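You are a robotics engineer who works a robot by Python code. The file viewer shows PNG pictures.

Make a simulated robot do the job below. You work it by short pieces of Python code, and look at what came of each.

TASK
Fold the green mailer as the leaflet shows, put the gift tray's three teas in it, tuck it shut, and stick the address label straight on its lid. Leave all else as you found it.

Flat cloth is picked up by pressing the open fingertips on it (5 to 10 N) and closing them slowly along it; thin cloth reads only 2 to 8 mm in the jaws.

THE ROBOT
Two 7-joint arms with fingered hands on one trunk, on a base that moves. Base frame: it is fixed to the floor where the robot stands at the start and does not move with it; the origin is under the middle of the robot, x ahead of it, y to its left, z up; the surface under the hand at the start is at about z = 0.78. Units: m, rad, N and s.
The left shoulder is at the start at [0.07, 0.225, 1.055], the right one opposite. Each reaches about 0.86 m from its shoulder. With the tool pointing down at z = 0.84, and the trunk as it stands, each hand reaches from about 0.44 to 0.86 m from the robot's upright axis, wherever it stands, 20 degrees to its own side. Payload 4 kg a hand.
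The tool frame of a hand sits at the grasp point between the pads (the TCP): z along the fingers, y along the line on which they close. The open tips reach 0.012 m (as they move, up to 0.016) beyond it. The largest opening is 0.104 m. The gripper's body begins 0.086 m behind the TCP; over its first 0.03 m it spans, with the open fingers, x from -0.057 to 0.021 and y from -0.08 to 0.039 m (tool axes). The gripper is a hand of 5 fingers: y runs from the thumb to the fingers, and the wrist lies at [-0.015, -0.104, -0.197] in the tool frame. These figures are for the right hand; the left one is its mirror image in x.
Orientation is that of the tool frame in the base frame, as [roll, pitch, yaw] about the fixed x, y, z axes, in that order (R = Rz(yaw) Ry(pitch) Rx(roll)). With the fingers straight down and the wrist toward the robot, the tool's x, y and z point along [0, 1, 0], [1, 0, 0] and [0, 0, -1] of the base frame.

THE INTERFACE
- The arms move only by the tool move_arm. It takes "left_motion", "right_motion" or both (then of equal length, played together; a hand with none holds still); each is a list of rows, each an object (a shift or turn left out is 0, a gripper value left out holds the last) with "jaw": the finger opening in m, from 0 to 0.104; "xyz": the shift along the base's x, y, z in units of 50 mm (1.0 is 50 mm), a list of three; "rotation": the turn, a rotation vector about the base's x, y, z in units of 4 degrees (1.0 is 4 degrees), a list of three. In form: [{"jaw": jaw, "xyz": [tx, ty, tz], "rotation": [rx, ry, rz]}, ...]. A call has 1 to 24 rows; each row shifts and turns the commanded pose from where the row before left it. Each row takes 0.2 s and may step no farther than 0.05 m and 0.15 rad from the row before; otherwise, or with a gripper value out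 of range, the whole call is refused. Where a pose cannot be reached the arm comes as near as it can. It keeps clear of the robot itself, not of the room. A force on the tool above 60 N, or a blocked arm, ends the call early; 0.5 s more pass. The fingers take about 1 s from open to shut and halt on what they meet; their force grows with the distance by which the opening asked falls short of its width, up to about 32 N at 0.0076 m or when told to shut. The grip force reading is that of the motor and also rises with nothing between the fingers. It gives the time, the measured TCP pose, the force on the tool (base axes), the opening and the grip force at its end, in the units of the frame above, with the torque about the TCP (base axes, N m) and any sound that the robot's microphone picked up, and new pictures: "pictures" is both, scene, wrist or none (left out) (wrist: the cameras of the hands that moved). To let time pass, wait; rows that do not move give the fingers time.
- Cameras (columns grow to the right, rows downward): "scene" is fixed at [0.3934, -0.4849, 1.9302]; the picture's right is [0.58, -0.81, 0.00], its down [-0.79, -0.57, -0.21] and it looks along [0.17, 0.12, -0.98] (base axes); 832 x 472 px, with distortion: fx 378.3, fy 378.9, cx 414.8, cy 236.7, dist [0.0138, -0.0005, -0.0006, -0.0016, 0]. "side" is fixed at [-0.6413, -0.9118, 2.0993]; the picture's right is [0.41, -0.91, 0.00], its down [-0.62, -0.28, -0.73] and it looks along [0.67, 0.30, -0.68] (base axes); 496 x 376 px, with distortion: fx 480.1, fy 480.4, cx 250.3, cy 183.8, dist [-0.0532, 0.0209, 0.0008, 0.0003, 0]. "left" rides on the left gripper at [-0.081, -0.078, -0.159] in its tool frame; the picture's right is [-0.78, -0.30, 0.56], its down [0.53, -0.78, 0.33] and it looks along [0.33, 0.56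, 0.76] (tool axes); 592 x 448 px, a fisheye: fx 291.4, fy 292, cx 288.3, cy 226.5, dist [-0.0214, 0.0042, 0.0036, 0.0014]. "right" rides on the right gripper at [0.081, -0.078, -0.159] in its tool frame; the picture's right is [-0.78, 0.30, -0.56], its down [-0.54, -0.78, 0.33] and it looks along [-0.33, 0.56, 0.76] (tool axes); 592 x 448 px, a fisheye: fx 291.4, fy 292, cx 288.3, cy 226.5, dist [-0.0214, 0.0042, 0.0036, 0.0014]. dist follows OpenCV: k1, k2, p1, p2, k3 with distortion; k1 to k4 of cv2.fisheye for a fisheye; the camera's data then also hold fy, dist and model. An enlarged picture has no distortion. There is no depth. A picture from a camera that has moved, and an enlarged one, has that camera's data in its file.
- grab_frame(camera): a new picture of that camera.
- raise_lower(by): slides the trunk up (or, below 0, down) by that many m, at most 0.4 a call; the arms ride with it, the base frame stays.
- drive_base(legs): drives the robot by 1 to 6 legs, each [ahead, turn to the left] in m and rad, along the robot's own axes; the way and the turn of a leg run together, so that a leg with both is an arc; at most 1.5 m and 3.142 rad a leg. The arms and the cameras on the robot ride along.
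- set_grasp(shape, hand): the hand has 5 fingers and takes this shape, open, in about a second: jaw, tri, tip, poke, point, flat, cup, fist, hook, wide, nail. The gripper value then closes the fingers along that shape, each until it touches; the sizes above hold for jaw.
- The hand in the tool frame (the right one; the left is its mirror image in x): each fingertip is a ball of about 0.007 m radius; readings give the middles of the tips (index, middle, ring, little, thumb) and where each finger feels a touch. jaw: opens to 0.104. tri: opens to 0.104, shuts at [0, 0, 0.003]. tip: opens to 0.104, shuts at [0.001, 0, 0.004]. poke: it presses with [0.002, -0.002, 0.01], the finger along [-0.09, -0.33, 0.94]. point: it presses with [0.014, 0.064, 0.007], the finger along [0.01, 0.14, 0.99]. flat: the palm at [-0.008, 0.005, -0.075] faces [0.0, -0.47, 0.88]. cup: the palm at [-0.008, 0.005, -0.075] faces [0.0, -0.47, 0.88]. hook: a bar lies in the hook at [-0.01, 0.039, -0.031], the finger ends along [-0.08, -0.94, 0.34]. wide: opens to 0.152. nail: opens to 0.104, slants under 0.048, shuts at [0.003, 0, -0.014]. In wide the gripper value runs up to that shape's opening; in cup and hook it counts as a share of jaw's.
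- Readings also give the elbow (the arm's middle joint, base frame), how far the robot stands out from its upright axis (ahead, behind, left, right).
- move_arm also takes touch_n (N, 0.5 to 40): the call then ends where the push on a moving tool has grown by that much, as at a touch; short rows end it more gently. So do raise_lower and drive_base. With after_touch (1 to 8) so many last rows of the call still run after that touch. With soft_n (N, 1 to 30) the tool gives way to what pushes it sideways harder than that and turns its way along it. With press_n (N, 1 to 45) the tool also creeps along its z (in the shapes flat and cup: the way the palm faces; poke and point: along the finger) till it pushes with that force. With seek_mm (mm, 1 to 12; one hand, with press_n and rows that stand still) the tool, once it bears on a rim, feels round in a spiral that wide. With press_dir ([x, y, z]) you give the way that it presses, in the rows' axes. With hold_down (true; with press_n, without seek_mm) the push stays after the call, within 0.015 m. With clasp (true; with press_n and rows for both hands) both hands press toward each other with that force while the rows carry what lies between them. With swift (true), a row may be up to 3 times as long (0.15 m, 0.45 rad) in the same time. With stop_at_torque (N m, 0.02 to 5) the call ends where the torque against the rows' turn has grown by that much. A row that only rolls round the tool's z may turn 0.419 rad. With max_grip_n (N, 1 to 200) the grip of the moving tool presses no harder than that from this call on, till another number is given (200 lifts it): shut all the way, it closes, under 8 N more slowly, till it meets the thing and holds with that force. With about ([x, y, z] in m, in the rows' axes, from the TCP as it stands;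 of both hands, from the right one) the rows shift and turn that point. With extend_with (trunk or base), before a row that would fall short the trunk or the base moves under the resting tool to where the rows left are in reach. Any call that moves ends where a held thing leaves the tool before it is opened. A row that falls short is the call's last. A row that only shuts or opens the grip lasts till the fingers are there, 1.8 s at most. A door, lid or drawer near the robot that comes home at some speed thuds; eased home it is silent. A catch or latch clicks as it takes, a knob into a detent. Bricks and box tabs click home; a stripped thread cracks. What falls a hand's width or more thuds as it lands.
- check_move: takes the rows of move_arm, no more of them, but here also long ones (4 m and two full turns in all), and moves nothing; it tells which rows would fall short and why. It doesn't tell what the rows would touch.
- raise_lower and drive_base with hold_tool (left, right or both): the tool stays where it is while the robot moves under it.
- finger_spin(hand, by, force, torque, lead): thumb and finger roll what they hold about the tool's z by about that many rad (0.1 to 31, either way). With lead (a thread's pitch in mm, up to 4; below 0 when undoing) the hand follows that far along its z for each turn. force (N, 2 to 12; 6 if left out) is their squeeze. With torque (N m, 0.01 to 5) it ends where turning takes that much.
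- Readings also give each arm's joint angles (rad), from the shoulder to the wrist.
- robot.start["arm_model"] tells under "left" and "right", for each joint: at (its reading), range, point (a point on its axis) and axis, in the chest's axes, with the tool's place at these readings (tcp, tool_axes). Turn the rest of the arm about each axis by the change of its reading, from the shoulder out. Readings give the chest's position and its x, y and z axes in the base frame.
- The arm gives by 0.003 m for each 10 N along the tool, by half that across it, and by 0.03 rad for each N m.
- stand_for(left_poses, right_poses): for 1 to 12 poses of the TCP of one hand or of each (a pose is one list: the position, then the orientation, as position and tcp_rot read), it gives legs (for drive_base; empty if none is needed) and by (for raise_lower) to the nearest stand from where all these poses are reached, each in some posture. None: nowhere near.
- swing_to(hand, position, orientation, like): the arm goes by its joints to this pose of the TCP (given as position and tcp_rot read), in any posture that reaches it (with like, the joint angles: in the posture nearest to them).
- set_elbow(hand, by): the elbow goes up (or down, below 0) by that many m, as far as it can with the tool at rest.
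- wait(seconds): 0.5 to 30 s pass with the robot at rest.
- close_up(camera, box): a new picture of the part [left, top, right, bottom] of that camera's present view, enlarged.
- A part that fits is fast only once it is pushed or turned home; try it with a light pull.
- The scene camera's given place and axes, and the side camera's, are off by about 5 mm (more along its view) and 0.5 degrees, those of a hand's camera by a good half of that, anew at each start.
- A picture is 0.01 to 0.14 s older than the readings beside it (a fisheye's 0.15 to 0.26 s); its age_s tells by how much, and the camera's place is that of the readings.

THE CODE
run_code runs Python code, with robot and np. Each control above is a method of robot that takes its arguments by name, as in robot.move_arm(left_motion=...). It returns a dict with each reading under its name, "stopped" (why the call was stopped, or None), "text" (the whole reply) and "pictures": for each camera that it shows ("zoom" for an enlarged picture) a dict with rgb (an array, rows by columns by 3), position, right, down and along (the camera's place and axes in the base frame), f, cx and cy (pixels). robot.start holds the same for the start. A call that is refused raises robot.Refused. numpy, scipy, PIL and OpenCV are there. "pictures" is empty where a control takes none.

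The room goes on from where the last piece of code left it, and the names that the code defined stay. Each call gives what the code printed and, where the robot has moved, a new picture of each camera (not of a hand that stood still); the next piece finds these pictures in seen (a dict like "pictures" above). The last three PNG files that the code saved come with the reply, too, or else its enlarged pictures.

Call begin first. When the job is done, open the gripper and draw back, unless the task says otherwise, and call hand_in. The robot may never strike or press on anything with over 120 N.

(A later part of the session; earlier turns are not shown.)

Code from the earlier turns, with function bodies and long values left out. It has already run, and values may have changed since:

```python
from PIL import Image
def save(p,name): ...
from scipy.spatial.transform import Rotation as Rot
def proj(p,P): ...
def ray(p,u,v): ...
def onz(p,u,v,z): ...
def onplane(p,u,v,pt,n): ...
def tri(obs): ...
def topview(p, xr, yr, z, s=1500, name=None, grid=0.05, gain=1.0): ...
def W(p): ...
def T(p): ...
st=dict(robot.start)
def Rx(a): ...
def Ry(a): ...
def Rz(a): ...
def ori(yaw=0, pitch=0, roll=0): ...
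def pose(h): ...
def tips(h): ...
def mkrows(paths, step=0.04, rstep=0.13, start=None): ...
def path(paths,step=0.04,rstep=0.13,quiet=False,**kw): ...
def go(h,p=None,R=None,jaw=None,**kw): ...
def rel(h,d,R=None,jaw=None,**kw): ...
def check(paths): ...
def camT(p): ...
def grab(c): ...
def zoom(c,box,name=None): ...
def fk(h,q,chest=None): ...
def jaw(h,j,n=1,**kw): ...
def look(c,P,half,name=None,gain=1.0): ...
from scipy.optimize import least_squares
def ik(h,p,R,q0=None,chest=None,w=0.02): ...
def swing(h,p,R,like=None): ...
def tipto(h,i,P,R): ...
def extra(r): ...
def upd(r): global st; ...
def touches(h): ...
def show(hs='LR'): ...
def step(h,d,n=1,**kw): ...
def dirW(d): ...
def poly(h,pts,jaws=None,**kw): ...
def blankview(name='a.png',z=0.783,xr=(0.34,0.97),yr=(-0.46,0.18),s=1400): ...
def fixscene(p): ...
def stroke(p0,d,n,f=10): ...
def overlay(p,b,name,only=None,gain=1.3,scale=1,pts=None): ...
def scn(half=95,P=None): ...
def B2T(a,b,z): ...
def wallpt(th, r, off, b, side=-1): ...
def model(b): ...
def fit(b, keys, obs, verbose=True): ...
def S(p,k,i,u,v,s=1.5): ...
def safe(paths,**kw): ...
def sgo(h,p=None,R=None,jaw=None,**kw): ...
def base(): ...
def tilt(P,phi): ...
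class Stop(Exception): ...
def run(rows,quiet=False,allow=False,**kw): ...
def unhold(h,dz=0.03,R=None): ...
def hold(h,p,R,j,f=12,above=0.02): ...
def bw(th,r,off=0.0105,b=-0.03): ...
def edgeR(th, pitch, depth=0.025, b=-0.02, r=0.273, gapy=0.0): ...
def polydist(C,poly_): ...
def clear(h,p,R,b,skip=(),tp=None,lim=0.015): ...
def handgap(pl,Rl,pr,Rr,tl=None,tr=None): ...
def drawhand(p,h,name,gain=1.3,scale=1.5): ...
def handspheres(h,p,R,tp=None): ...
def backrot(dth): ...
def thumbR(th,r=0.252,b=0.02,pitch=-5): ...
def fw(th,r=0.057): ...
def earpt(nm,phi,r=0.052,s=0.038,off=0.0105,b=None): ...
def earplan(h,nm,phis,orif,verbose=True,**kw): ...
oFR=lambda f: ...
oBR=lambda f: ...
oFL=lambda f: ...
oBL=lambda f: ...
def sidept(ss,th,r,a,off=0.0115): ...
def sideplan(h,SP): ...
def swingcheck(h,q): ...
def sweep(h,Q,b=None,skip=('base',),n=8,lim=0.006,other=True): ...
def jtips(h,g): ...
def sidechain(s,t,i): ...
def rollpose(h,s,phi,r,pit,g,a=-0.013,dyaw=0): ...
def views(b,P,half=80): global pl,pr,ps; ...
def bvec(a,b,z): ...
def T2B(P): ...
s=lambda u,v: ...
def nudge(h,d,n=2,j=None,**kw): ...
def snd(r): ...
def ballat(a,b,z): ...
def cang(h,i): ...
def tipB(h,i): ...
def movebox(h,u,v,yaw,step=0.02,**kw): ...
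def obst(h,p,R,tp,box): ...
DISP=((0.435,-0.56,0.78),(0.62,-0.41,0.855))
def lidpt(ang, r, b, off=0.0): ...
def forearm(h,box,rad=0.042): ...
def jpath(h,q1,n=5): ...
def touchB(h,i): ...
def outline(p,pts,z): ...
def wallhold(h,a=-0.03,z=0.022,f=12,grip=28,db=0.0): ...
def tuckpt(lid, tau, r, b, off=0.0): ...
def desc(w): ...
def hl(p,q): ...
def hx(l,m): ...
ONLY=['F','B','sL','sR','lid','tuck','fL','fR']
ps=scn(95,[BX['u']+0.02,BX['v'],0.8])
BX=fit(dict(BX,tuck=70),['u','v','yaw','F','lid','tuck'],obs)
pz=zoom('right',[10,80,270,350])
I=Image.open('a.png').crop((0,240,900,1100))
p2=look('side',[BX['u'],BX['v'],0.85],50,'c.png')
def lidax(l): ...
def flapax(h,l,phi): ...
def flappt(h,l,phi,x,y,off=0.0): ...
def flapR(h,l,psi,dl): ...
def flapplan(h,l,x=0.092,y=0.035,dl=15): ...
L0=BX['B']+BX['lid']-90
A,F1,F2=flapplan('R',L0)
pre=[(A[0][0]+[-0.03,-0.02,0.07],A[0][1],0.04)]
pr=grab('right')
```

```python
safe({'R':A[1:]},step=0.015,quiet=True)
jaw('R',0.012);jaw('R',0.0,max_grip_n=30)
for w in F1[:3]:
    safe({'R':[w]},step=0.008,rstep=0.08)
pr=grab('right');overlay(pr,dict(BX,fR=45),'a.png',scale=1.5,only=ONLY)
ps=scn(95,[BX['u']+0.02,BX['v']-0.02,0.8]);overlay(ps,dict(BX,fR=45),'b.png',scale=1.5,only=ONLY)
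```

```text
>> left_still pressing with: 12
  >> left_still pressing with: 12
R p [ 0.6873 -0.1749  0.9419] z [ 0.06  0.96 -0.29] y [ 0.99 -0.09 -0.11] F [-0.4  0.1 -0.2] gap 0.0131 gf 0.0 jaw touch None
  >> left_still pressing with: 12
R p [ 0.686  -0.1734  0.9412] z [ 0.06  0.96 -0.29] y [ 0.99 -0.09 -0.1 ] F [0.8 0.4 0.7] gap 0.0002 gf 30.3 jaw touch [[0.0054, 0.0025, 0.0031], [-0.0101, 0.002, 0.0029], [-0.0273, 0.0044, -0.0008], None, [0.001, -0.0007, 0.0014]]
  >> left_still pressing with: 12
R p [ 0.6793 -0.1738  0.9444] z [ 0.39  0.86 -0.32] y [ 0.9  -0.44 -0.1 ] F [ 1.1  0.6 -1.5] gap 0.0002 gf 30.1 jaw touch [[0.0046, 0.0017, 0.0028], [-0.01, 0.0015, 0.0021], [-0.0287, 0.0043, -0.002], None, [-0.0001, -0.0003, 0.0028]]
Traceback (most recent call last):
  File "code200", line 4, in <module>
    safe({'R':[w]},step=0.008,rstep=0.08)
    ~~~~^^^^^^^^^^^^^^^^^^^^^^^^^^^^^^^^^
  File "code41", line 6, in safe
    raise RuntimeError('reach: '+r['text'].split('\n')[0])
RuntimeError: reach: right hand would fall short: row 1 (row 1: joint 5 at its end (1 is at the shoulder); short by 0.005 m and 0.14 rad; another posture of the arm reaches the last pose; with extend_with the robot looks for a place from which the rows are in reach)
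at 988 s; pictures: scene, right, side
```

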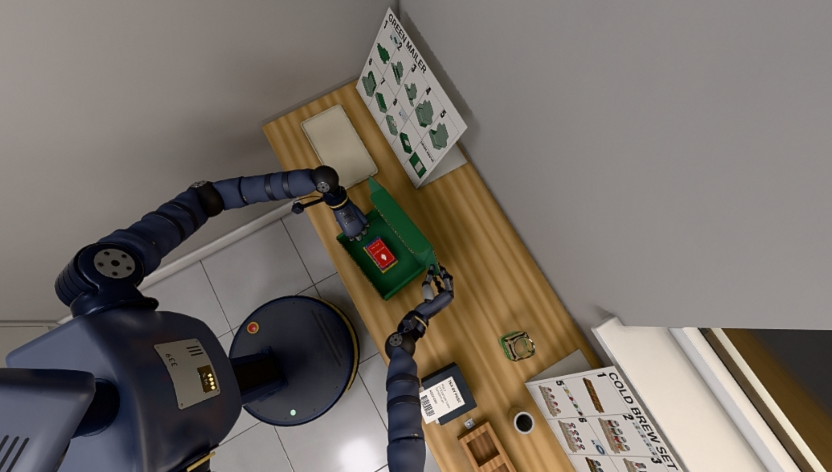

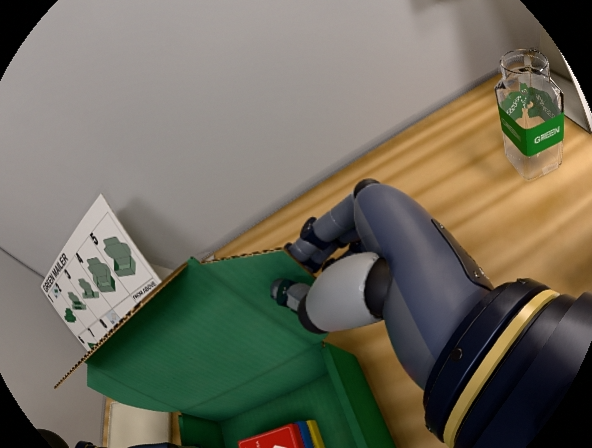

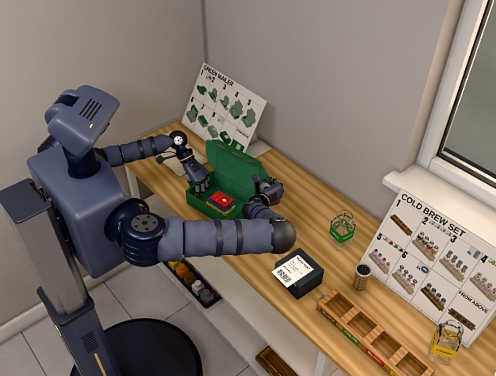

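```python
print(st['right_joint angles'],forearm('R',DISP))
print([ (j['range']) for j in robot.start['arm_model']['right']['joints']] if isinstance(robot.start['arm_model']['right'],dict) and 'joints' in robot.start['arm_model']['right'] else robot.start['arm_model']['right'])
r=upd(robot.set_elbow(hand='right',by=-0.08));print(r['text'][:200]);show('LR')
print(st['right_joint angles'],forearm('R',DISP))
check({'R':F1[1:]+F2});
```

```text
[1.422, 0.597, -2.082, 1.656, 2.724, 0.677, 0.407] (array([ 0.507, -0.303,  1.003]), array([ 0.386, -0.53 ,  1.175]), 141)
{'at': [0.8217, 2.18445, -0.63617, 2.01481, 2.02615, -0.99047, 0.05009], 'range': [[-1.15192, 2.96706], [-0.40143, 2.56563], [-2.56563, 2.56563], [0.03491, 2.51327], [-2.86234, 2.86234], [-2.00713, 2.00713], [-3.00197, 3.00197]], 'point': [[0.0699, -0.1548, 0.0001], [0.0699, -0.2248, 0.0001], [0.0281, -0.3057, 0.039], [-0.0513, -0.5014, 0.1347], [0.0478, -0.5149, 0.1505], [0.258, -0.506, 0.1642], [0.2911, -0.506, 0.1202]], 'axis': [[0.0, -1.0, 0.0002], [-0.6809, -0.0001, -0.7324], [-0.4218, -0.8175, 0.3923], [-0.0772, 0.4634, 0.8828], [0.997, 0.0423, 0.0649], [0.0404, -0.9987, 0.0296], [0.6019, 0.0007, -0.7986]], 'slides': [False, False, False, False, False, False, False], 'tcp': [0.3624, -0.4908, -0.0331], 'tool_axes': [[-0.0005, 1.0, 0.0005], [1.0, 0.0005, 0.0001], [0.0001, 0.0005, -1.0]]}
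time_s: 989.3
left_position: [0.5035, -0.1712, 0.8032]
left_tcp_rot: [3.141, -0.01, -0.378]
left_contact_force: [2.0, 0.4, 12.6]
left_still pressing with: 12
left_moment: [0.05, -0.04, -0.07]
left_fin
L p [0.5287 0.0576 0.8032] z [ 0.01 -0.   -1.  ] y [ 0.06 -1.    0.  ] F [ 1.6  1.2 12.6] gap 0.0027 gf 27.9 jaw touch [[-0.0076, 0.0032, 0.0043], [0.0076, 0.0012, 0.0027], [0.026, -0.0004, 0.0002], [0.0389, -0.0021, -0.0124], [-0.001, -0.0069, 0.0028]]
R p [ 0.6789 -0.1744  0.9457] z [ 0.39  0.86 -0.32] y [ 0.89 -0.44 -0.09] F [ 0.2  0.5 -1.6] gap 0.0002 gf 29.9 jaw touch [[0.0059, 0.0028, 0.0029], [-0.0094, 0.0018, 0.0019], [-0.0273, 0.004, -0.0025], None, [0.0012, -0.0022, 0.003]]
[1.107, 0.672, -1.63, 1.656, 2.848, 0.578, -0.047] (array([ 0.506, -0.303,  1.004]), array([ 0.352, -0.551,  1.102]), 136)
CHECK right hand would fall short: row 1, 2 (row 1: joint 5 at its end (1 is at the shoulder); short by 0.004 m and 0.14 rad; another posture of the arm reaches the last pose; with extend_with the robot looks for a place from which the rows are in reach)
right fingertips at the last pose, as now bent (base frame): [[0.524, -0.37, 0.952], [0.519, -0.371, 0.939], [0.509, -0.375, 0.923], [0.492, -0.373, 0.912], [0.518, -0.36, 0.949]]
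at 989 s; pictures: scene, side
```

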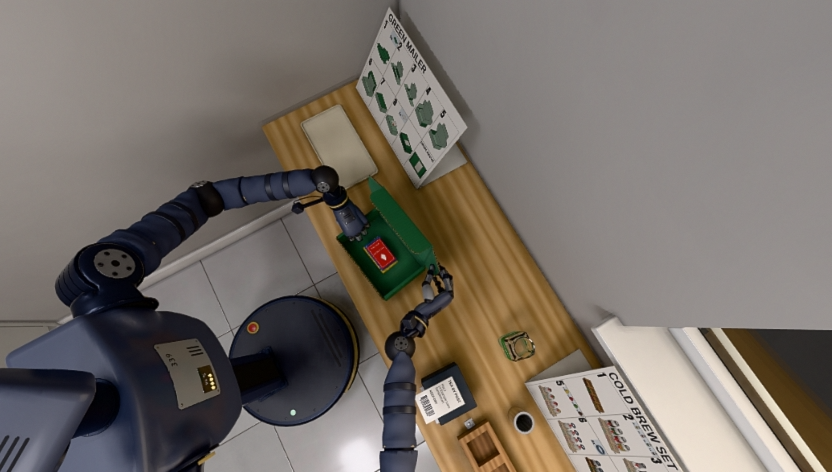

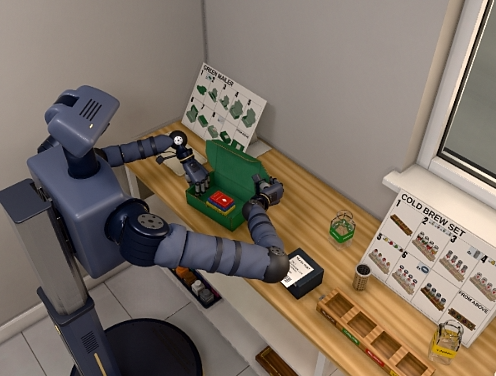

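```python
def ikfree(h,p,R,ez,q0):
    def f(q):
        a,b,pts=fk(h,q)
        return np.concatenate([(a-p)*10,Rot.from_matrix(b@R.T).as_rotvec()*2,[(pts[3][2]-ez)*3]])
    s=least_squares(f,q0);return s.x,s.cost
q0=np.array(st['right_joint angles'])
for dl in (0,15,30,45):
  for ez in (0.98,1.10,1.2):
    q=q0.copy();out=[]
    for phi,psi in[(10,36),(25,52),(45,66),(65,70),(118,62)]:
        R=flapR('R',L0,psi,dl);p=flappt('R',L0,phi,0.092,0.035)
        q,c=ikfree('R',p,R,ez,q);out.append(np.round(q[4:],2).tolist()+(['x'] if c>1e-4 else []))
    print(dl,ez,out)
```

```text
0 0.98 [[2.5, 0.31, -0.14], [2.41, 0.79, -0.05], [2.4, 1.2, -0.03], [2.4, 1.33, -0.02], [2.4, 1.2, -0.03]]
0 1.1 [[2.29, 0.69, 0.67], [2.58, 1.12, 0.47], [2.77, 1.49, 0.43], [2.83, 1.6, 0.43], [2.77, 1.48, 0.43]]
0 1.2 [[2.46, 1.03, 1.11], [2.84, 1.32, 0.92], [3.16, 1.57, 0.89], [3.27, 1.65, 0.89], [3.16, 1.56, 0.89]]
15 0.98 [[3.26, 0.52, -1.07], [2.83, 0.9, -0.6], [2.68, 1.27, -0.43], [2.65, 1.39, -0.39], [2.68, 1.27, -0.43]]
15 1.1 [[2.84, 0.58, -0.06], [2.9, 1.05, -0.01], [2.98, 1.43, 0.06], [3.02, 1.55, 0.09], [2.99, 1.42, 0.07]]
15 1.2 [[2.7, 0.73, 0.57], [3.01, 1.12, 0.45], [3.25, 1.44, 0.47], [3.34, 1.54, 0.5], [3.25, 1.43, 0.47]]
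30 0.98 [[3.45, 0.86, -1.43], [3.08, 1.13, -1.01], [2.89, 1.43, -0.79], [2.84, 1.53, -0.74], [2.9, 1.42, -0.79]]
30 1.1 [[3.38, 0.71, -0.73], [3.24, 1.12, -0.45], [3.23, 1.47, -0.28], [3.25, 1.58, -0.23], [3.24, 1.46, -0.28]]
30 1.2 [[3.24, 0.65, -0.14], [3.34, 1.07, -0.03], [3.47, 1.39, 0.08], [3.53, 1.48, 0.13], [3.48, 1.38, 0.09]]
45 0.98 [[3.44, 1.19, -1.69], [3.17, 1.39, -1.34], [2.98, 1.61, -1.12], [2.92, 1.69, -1.07], [2.98, 1.61, -1.13]]
45 1.1 [[3.65, 0.98, -1.13], [3.49, 1.29, -0.81], [3.45, 1.57, -0.6], [3.45, 1.66, -0.53], [3.45, 1.57, -0.6]]
45 1.2 [[3.7, 0.79, -0.73], [3.67, 1.14, -0.46], [3.73, 1.42, -0.27], [3.76, 1.5, -0.21], [3.73, 1.41, -0.27]]
at 989 s; pictures: none, as the robot has not moved
```

```python
jaw('R',0.04)
dl=2
R=flapR('R',L0,30,dl);pg=flappt('R',L0,3,0.094,0.035)-R@[0,0,0.003]
_,F1,F2=flapplan('R',L0,x=0.094,dl=dl)
print(sweep('R',[(pg,R,0.04)]))
safe({'R':[(pg,R,0.04)]},rstep=0.08);print(st['right_joint angles'],forearm('R',DISP))
r=upd(robot.set_elbow(hand='right',by=-0.06));print(st['right_joint angles'],forearm('R',DISP))
check({'R':F1+F2});
ps=scn(95,[BX['u']+0.02,BX['v']-0.02,0.8]);overlay(ps,BX,'b.png',scale=1.5,only=ONLY)
```

```text
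>> left_still pressing with: 12
R p [ 0.6787 -0.1746  0.9459] z [ 0.39  0.86 -0.32] y [ 0.89 -0.44 -0.1 ] F [-0.9  0.5  0.1] gap 0.0401 gf 0.1 jaw touch None
{(0, 'fR'): ('tip2', 4)}
  >> left_still pressing with: 12
R p [ 0.6868 -0.1726  0.9428] z [ 0.33  0.94 -0.09] y [ 0.94 -0.34 -0.1 ] F [ 0.   0.1 -1.1] gap 0.0401 gf 0.1 jaw touch None
[0.778, 0.62, -1.239, 1.497, 2.276, 0.276, 0.312] (array([ 0.522, -0.323,  0.957]), array([ 0.308, -0.538,  1.031]), 82)
[0.621, 0.555, -0.986, 1.499, 2.649, 0.178, -0.234] (array([ 0.521, -0.323,  0.957]), array([ 0.287, -0.523,  0.996]), 75)
CHECK every row is in reach
right fingertips at the last pose, as now bent (base frame): [[0.528, -0.391, 0.953], [0.525, -0.391, 0.936], [0.519, -0.392, 0.92], [0.506, -0.396, 0.906], [0.514, -0.338, 0.95]]
at 993 s; pictures: scene, right, side, b.png
```

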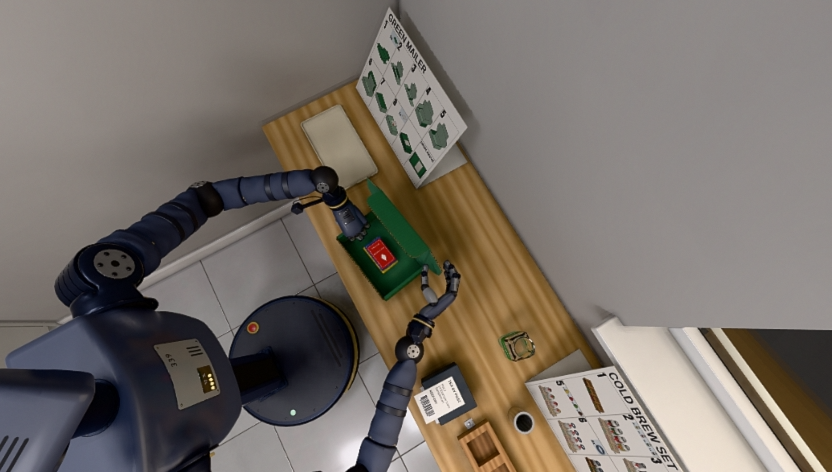

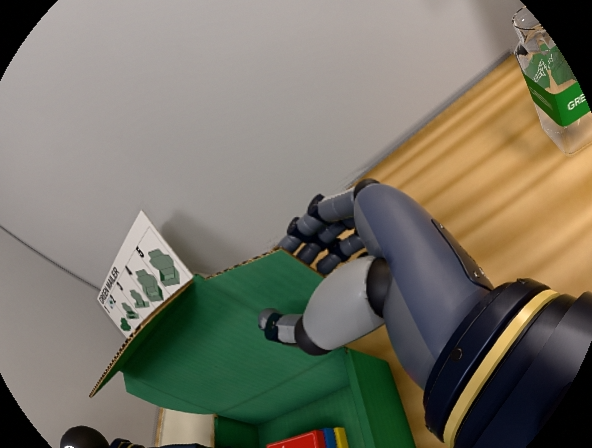

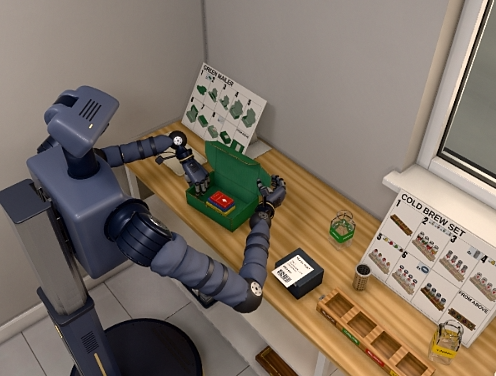

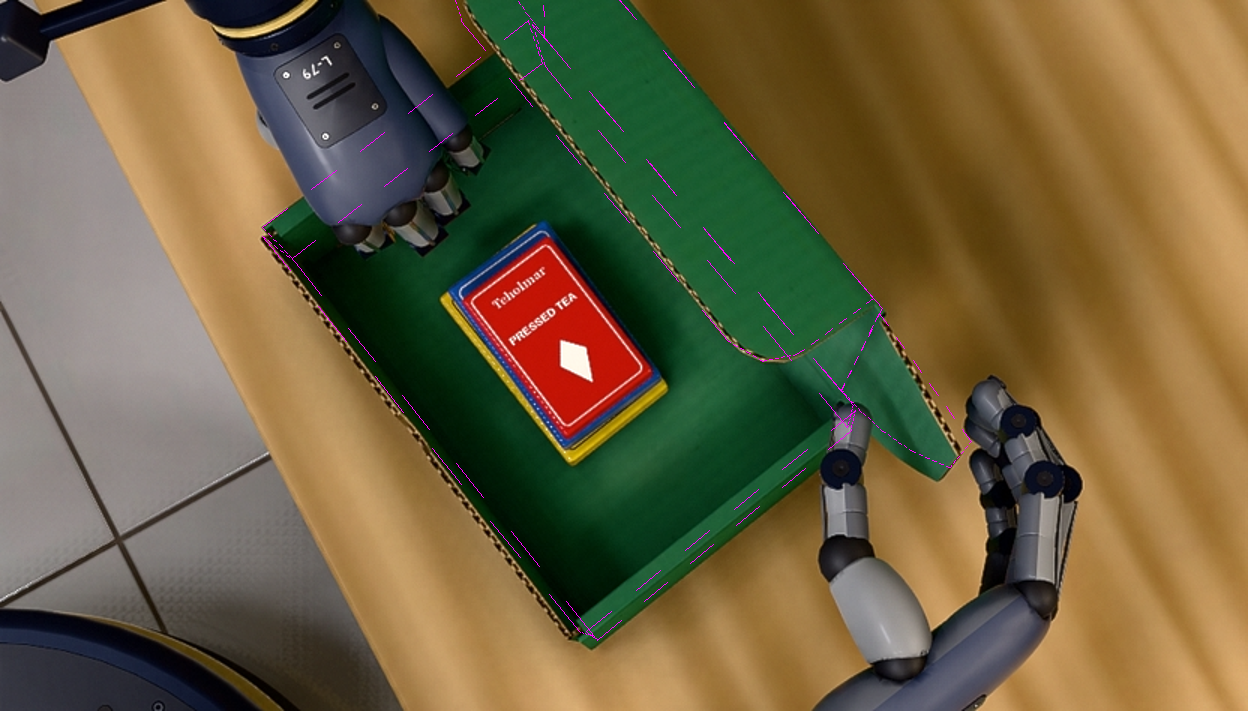

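```python
jaw('R',0.012);jaw('R',0.0,max_grip_n=30)
for w in F1:
    safe({'R':[w]},step=0.008,rstep=0.08);print(st['right_joint angles'][4:],forearm('R',DISP)[2])
pr=grab('right');overlay(pr,dict(BX,fR=65),'a.png',scale=1.5,only=ONLY)
ps=scn(95,[BX['u']+0.02,BX['v']-0.02,0.8]);overlay(ps,dict(BX,fR=65),'b.png',scale=1.5,only=ONLY)
```

```text
>> left_still pressing with: 12
R p [ 0.686  -0.1735  0.944 ] z [ 0.33  0.94 -0.09] y [ 0.94 -0.34 -0.09] F [-0.9  0.1  0.9] gap 0.0109 gf 0.0 jaw touch None
  >> left_still pressing with: 12
R p [ 0.6844 -0.1717  0.9434] z [ 0.33  0.94 -0.09] y [ 0.94 -0.34 -0.09] F [ 0.4  2.  -0.2] gap 0.0 gf 29.9 jaw touch [[0.0053, 0.002, 0.0022], [-0.0106, 0.0006, 0.0021], [-0.0273, 0.001, -0.001], None, [0.0001, -0.0023, 0.005]]
  >> left_still pressing with: 12
R p [ 0.6786 -0.1745  0.9448] z [ 0.43  0.9  -0.1 ] y [ 0.89 -0.44 -0.09] F [ 0.6  2.9 -0.4] gap 0.0 gf 29.8 jaw touch [[0.006, 0.0035, 0.0027], [-0.0116, 0.0007, 0.001], [-0.0269, 0.0013, -0.0006], [-0.0424, 0.0036, -0.0138], [0.0002, -0.0023, 0.0038]]
[2.623, 0.342, -0.239] 77
  >> left_still pressing with: 12
R p [ 0.6707 -0.1725  0.946 ] z [ 0.66  0.74 -0.12] y [ 0.74 -0.67 -0.06] F [-0.2  0.9 -2.4] gap 0.0 gf 30.3 jaw touch [[0.0061, 0.0034, 0.0018], [-0.0119, 0.0014, 0.0008], [-0.0272, 0.0, -0.0014], [-0.0418, 0.0038, -0.0138], [-0.0005, -0.0017, 0.0036]]
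[2.475, 0.728, -0.278] 93
  >> left_still pressing with: 12
R p [ 0.6587 -0.1678  0.9464] z [ 0.82  0.56 -0.14] y [ 0.56 -0.83 -0.04] F [ 1.4  0.9 -1.7] gap 0.0 gf 29.9 jaw touch [[0.0059, 0.0023, 0.002], [-0.0121, 0.0012, 0.0015], [-0.0279, 0.0015, -0.0012], [-0.0433, 0.0038, -0.0138], [-0.0003, -0.0015, 0.0036]]
[2.316, 1.028, -0.309] 119
  >> left_still pressing with: 12
R p [ 0.6498 -0.1579  0.9499] z [ 0.86  0.49 -0.14] y [ 0.49 -0.87 -0.04] F [ 1.5 -3.   0.3] gap 0.0 gf 29.7 jaw touch [[0.006, 0.0008, 0.0031], [-0.0107, 0.0011, 0.0029], [-0.0282, 0.0008, -0.0004], [-0.0422, 0.0023, -0.0135], [0.0001, -0.0021, 0.0028]]
[2.244, 1.131, -0.312] 133
at 1000 s; pictures: scene, right, side, a.png, b.png
```

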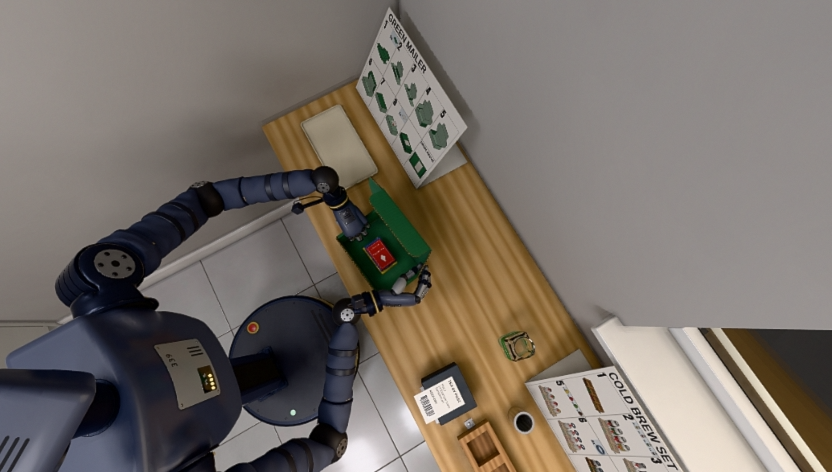

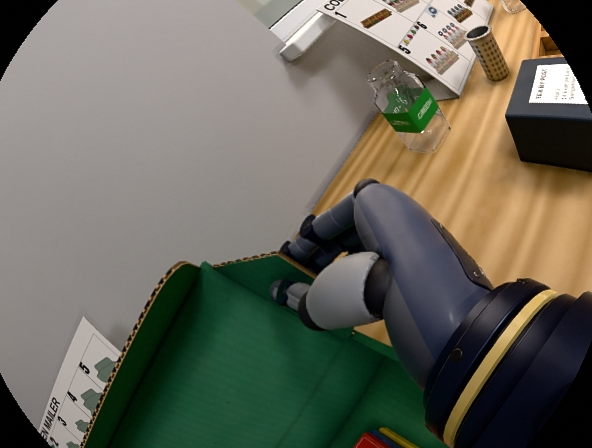

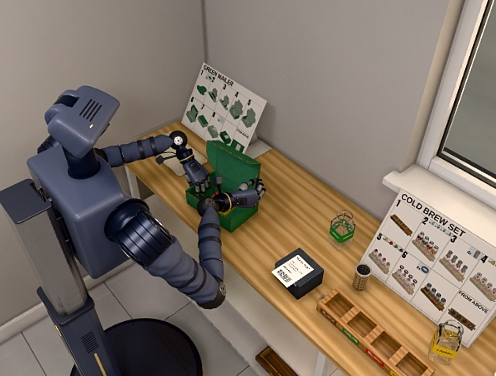

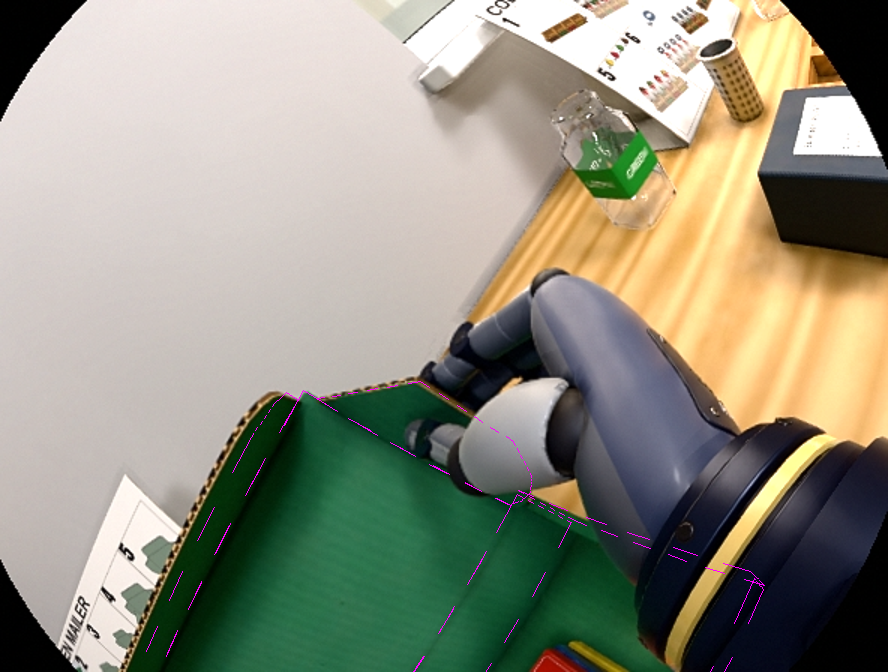

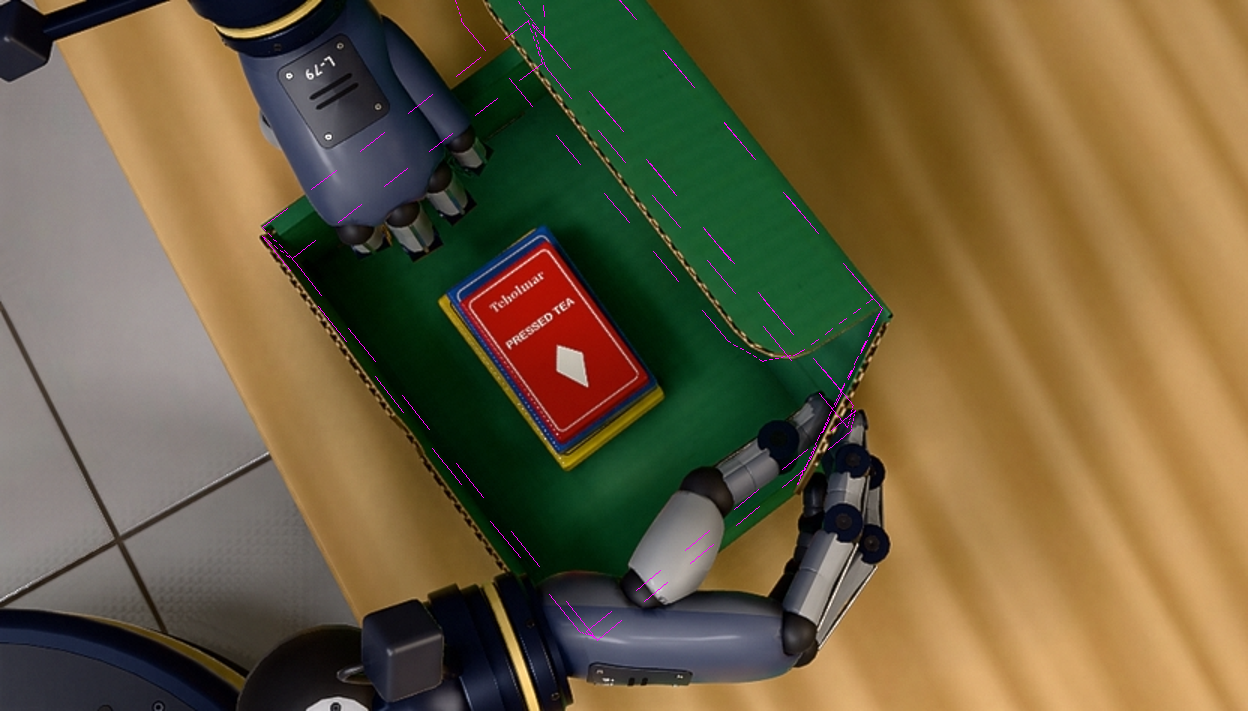

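```python
F3=[]
for phi,psi in[(85,86),(102,97),(118,106)]:
    R=flapR('R',L0,psi,dl);F3.append((flappt('R',L0,phi,0.096,0.035)-R@[0,0,0.003],R,0.0))
for w,phi in zip(F3,[85,102,118]):
    print(phi,clear('R',w[0],w[1],dict(BX,fR=phi),lim=0.01),handgap(*pose('L'),w[0],w[1]))
check({'R':F3});
```

```text
85 [('fR', 'tip0', -2)] ('palm', 'wrist', 122)
102 [('fR', 'tip0', -2)] ('palm', 'wrist', 85)
118 [('fR', 'tip0', -2)] ('palm', 'wrist', 55)
CHECK every row is in reach
right fingertips at the last pose, as now bent (base frame): [[0.533, -0.392, 0.954], [0.53, -0.392, 0.936], [0.525, -0.389, 0.921], [0.512, -0.383, 0.909], [0.538, -0.382, 0.948]]
at 1000 s; pictures: scene, side
```

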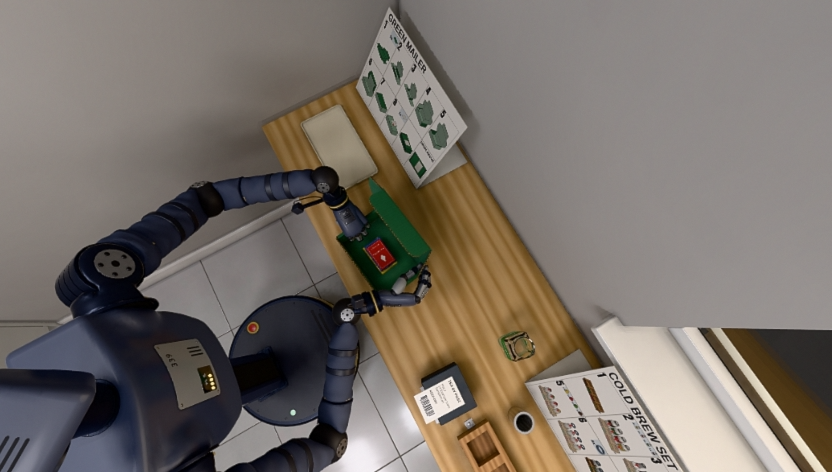

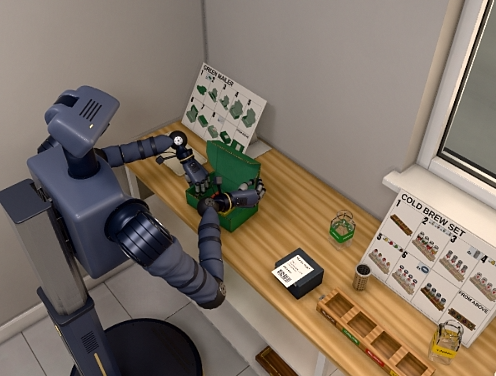

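```python
for w in F3:
    safe({'R':[w]},step=0.008,rstep=0.08);print(st['right_joint angles'][4:],forearm('R',DISP)[0])
pr=grab('right');overlay(pr,dict(BX,fR=118),'a.png',scale=1.5,only=ONLY)
ps=scn(95,[BX['u']+0.02,BX['v']-0.02,0.8]);overlay(ps,dict(BX,fR=118),'b.png',scale=1.5,only=ONLY)
```

```text
>> left_still pressing with: 12
R p [ 0.6444 -0.1453  0.9512] z [ 0.96  0.24 -0.14] y [ 0.24 -0.97 -0.01] F [ 0.9 -2.4 -0.8] gap 0.0 gf 29.6 jaw touch [[0.004, 0.0012, 0.0026], [-0.0127, 0.0014, 0.0027], [-0.0269, 0.0013, 0.0], [-0.0428, 0.0005, -0.0126], [-0.0012, -0.0012, 0.0037]]
[2.053, 1.405, -0.279] [ 0.428 -0.092  0.965]
  >> left_still pressing with: 12
R p [ 0.6421 -0.1359  0.9478] z [ 0.99  0.06 -0.14] y [ 0.06 -1.    0.01] F [ 1.2 -3.1  0.4] gap 0.0 gf 30.2 jaw touch [[0.0085, 0.001, 0.0032], [-0.012, 0.0008, 0.0029], [-0.0283, 0.0015, -0.0001], None, [0.0, -0.0021, 0.0016]]
[2.019, 1.62, -0.197] [ 0.439 -0.043  0.96 ]
  >> left_still pressing with: 12
R p [ 0.6453 -0.125   0.9494] z [ 0.98 -0.11 -0.14] y [-0.11 -0.99  0.03] F [ 0.3 -2.2  0.1] gap 0.0 gf 30.0 jaw touch [[0.0081, 0.0007, 0.0029], [-0.0118, 0.0014, 0.0029], [-0.0279, 0.0012, -0.0002], None, [0.0003, -0.0015, 0.0018]]
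[2.463, 1.951, 0.042] [0.461 0.    0.959]
at 1004 s; pictures: scene, right, side, a.png, b.png
```

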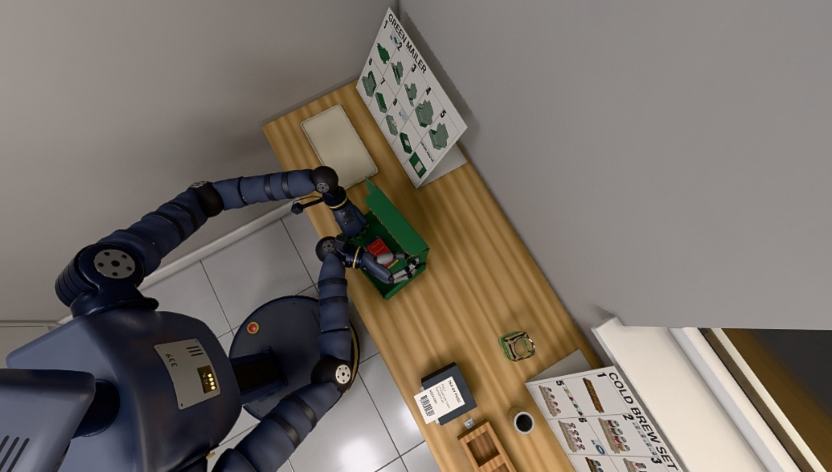

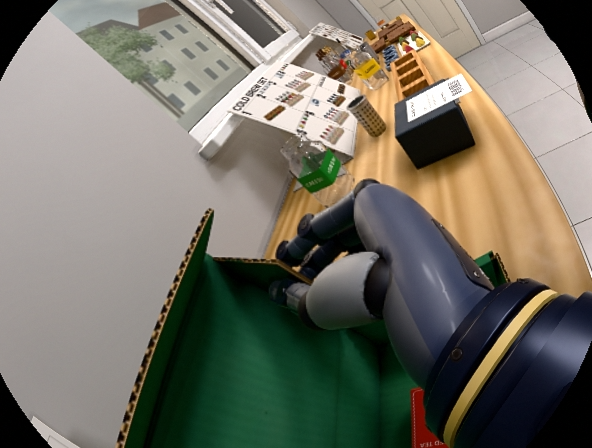

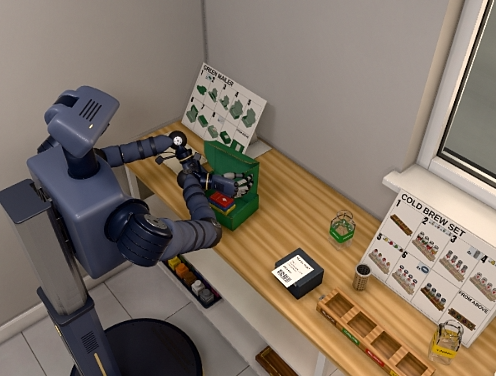

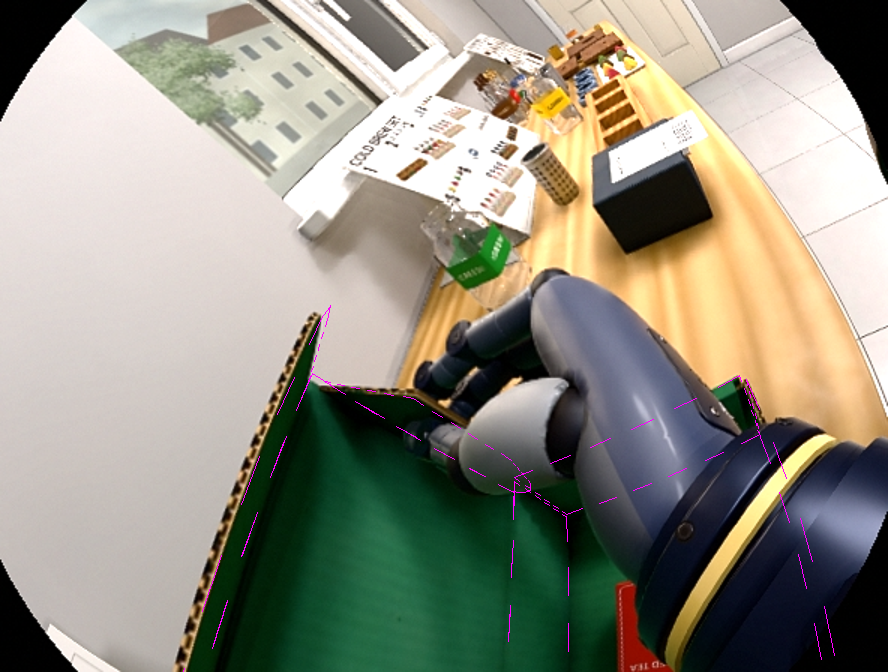

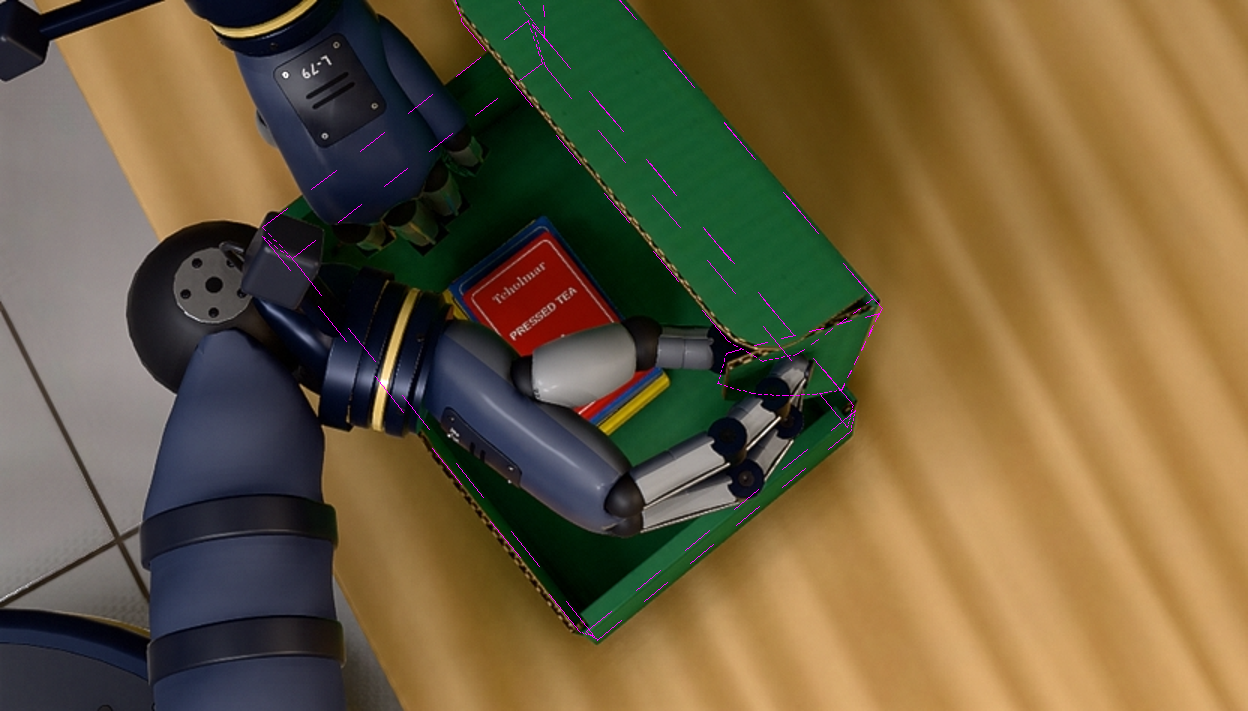

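```python
R=flapR('R',L0,84,dl);w=(flappt('R',L0,86,0.096,0.035)-R@[0,0,0.003],R,0.0)
safe({'R':[w]},step=0.008,rstep=0.08)
jaw('R',0.04)
pr=grab('right');overlay(pr,dict(BX,fR=80),'a.png',scale=1.5,only=ONLY)
ps=scn(60,flappt('R',L0,90,0.1,0.03));overlay(ps,dict(BX,fR=80),'b.png',scale=1.5,only=ONLY)
```

```text
>> left_still pressing with: 12
R p [ 0.6448 -0.1467  0.9505] z [ 0.95  0.28 -0.15] y [ 0.28 -0.96 -0.01] F [ 0.9 -1.1 -0.8] gap 0.0 gf 30.2 jaw touch [[0.0047, 0.0007, 0.0025], [-0.0108, 0.0013, 0.0033], [-0.0267, 0.0005, -0.0003], None, [-0.0002, -0.0017, 0.0027]]
  >> left_still pressing with: 12
R p [ 0.6451 -0.1462  0.9502] z [ 0.95  0.28 -0.15] y [ 0.28 -0.96 -0.01] F [ 0.4  0.3 -0.2] gap 0.0413 gf 0.0 jaw touch None
at 1008 s; pictures: scene, right, side, a.png, b.png
```

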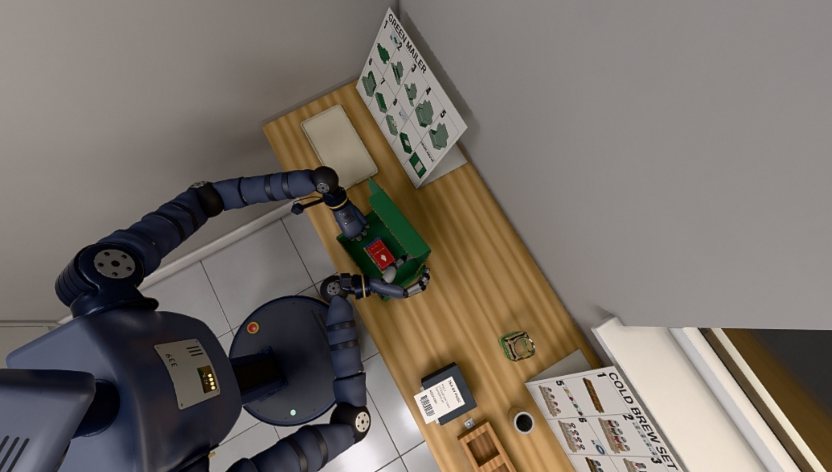

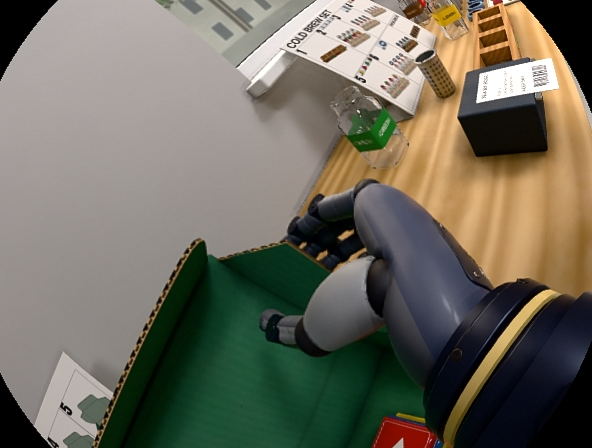

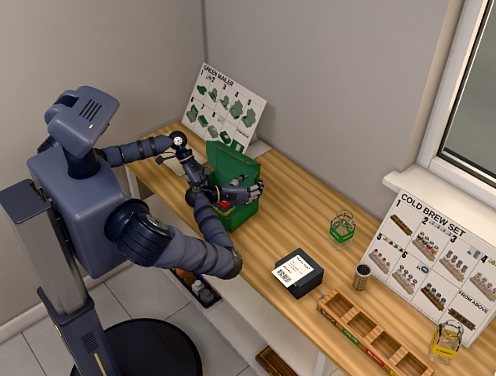

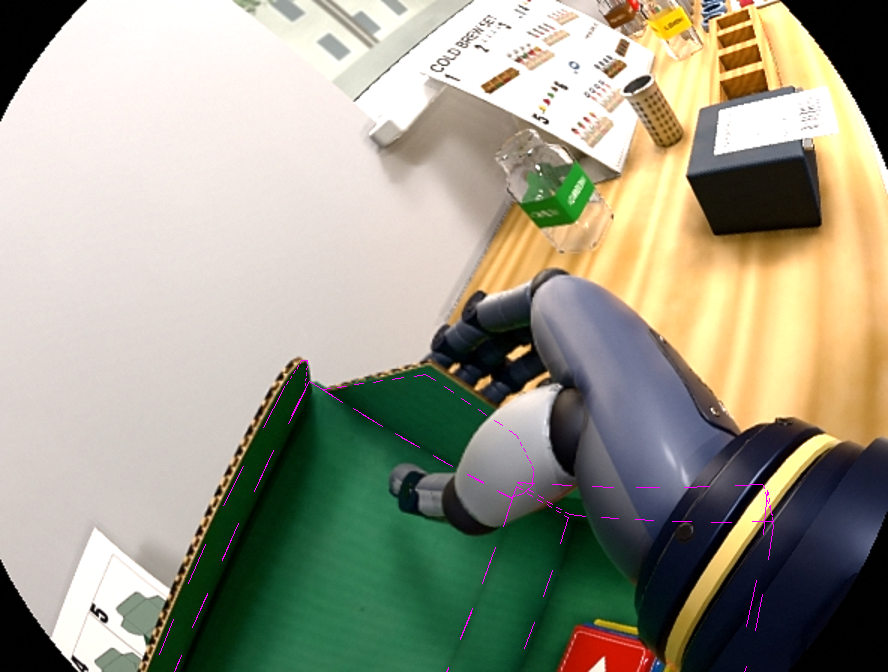

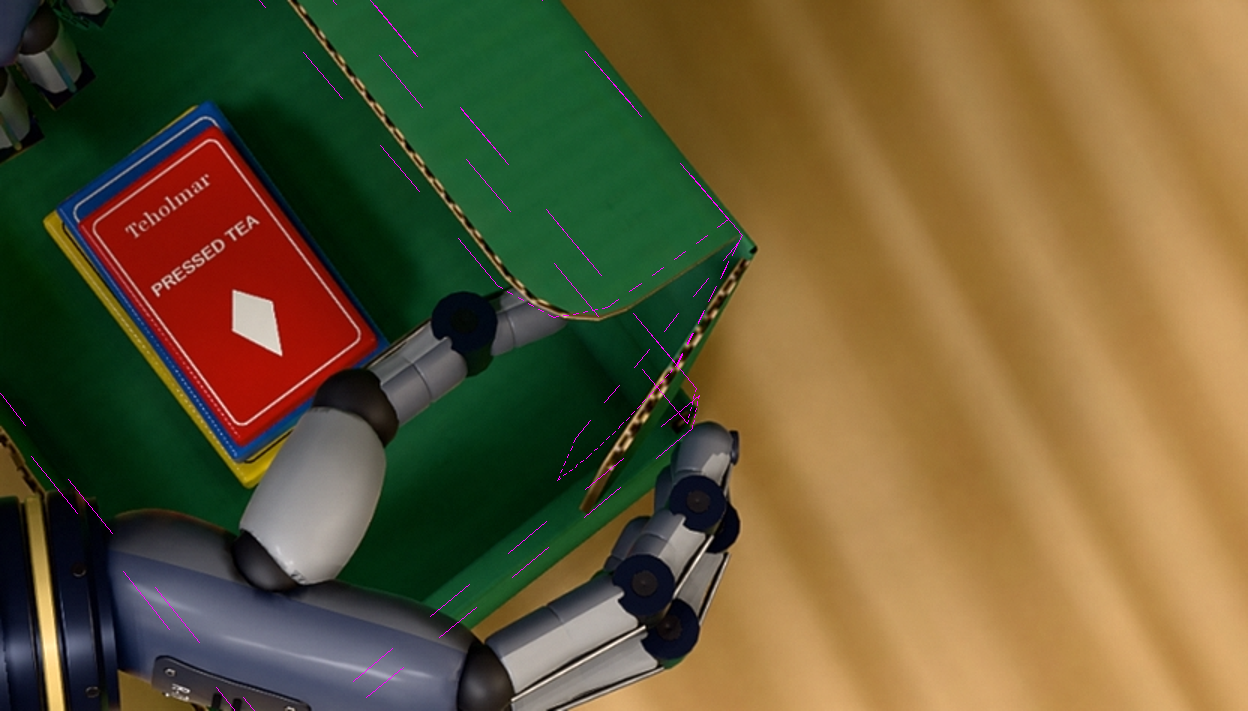

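```python
ps2=scn(95,[BX['u']+0.02,BX['v']-0.02,0.8]);overlay(ps2,dict(BX,fR=72),'b.png',scale=1.5,only=ONLY)
obs=[S(ps,'lid',2,755,249),S(ps,'fR',5,607,468),S(ps,'fR',4,585,510),S(ps,'fR',6,746,262),S(ps,'tuck',(4,3),320,40),S(ps,'tuck',(4,3),470,225)]
b2=fit(dict(BX,fR=75),['u','v','lid','fR'],obs)
overlay(ps,b2,'a.png',scale=1.5,only=ONLY)
overlay(pr,b2,'c.png',scale=1.5,only=ONLY)
```

```text
{'u': 0.5715, 'v': -0.054, 'lid': -9.1, 'fR': 73.6} res [ 1.   0.2  0.2  0.7  0.   0.1 -1.7 -0.5 -0.1  2.3  0.7  0.5 -1.6 -0.8]
at 1008 s; pictures: b.png, a.png, c.png
```

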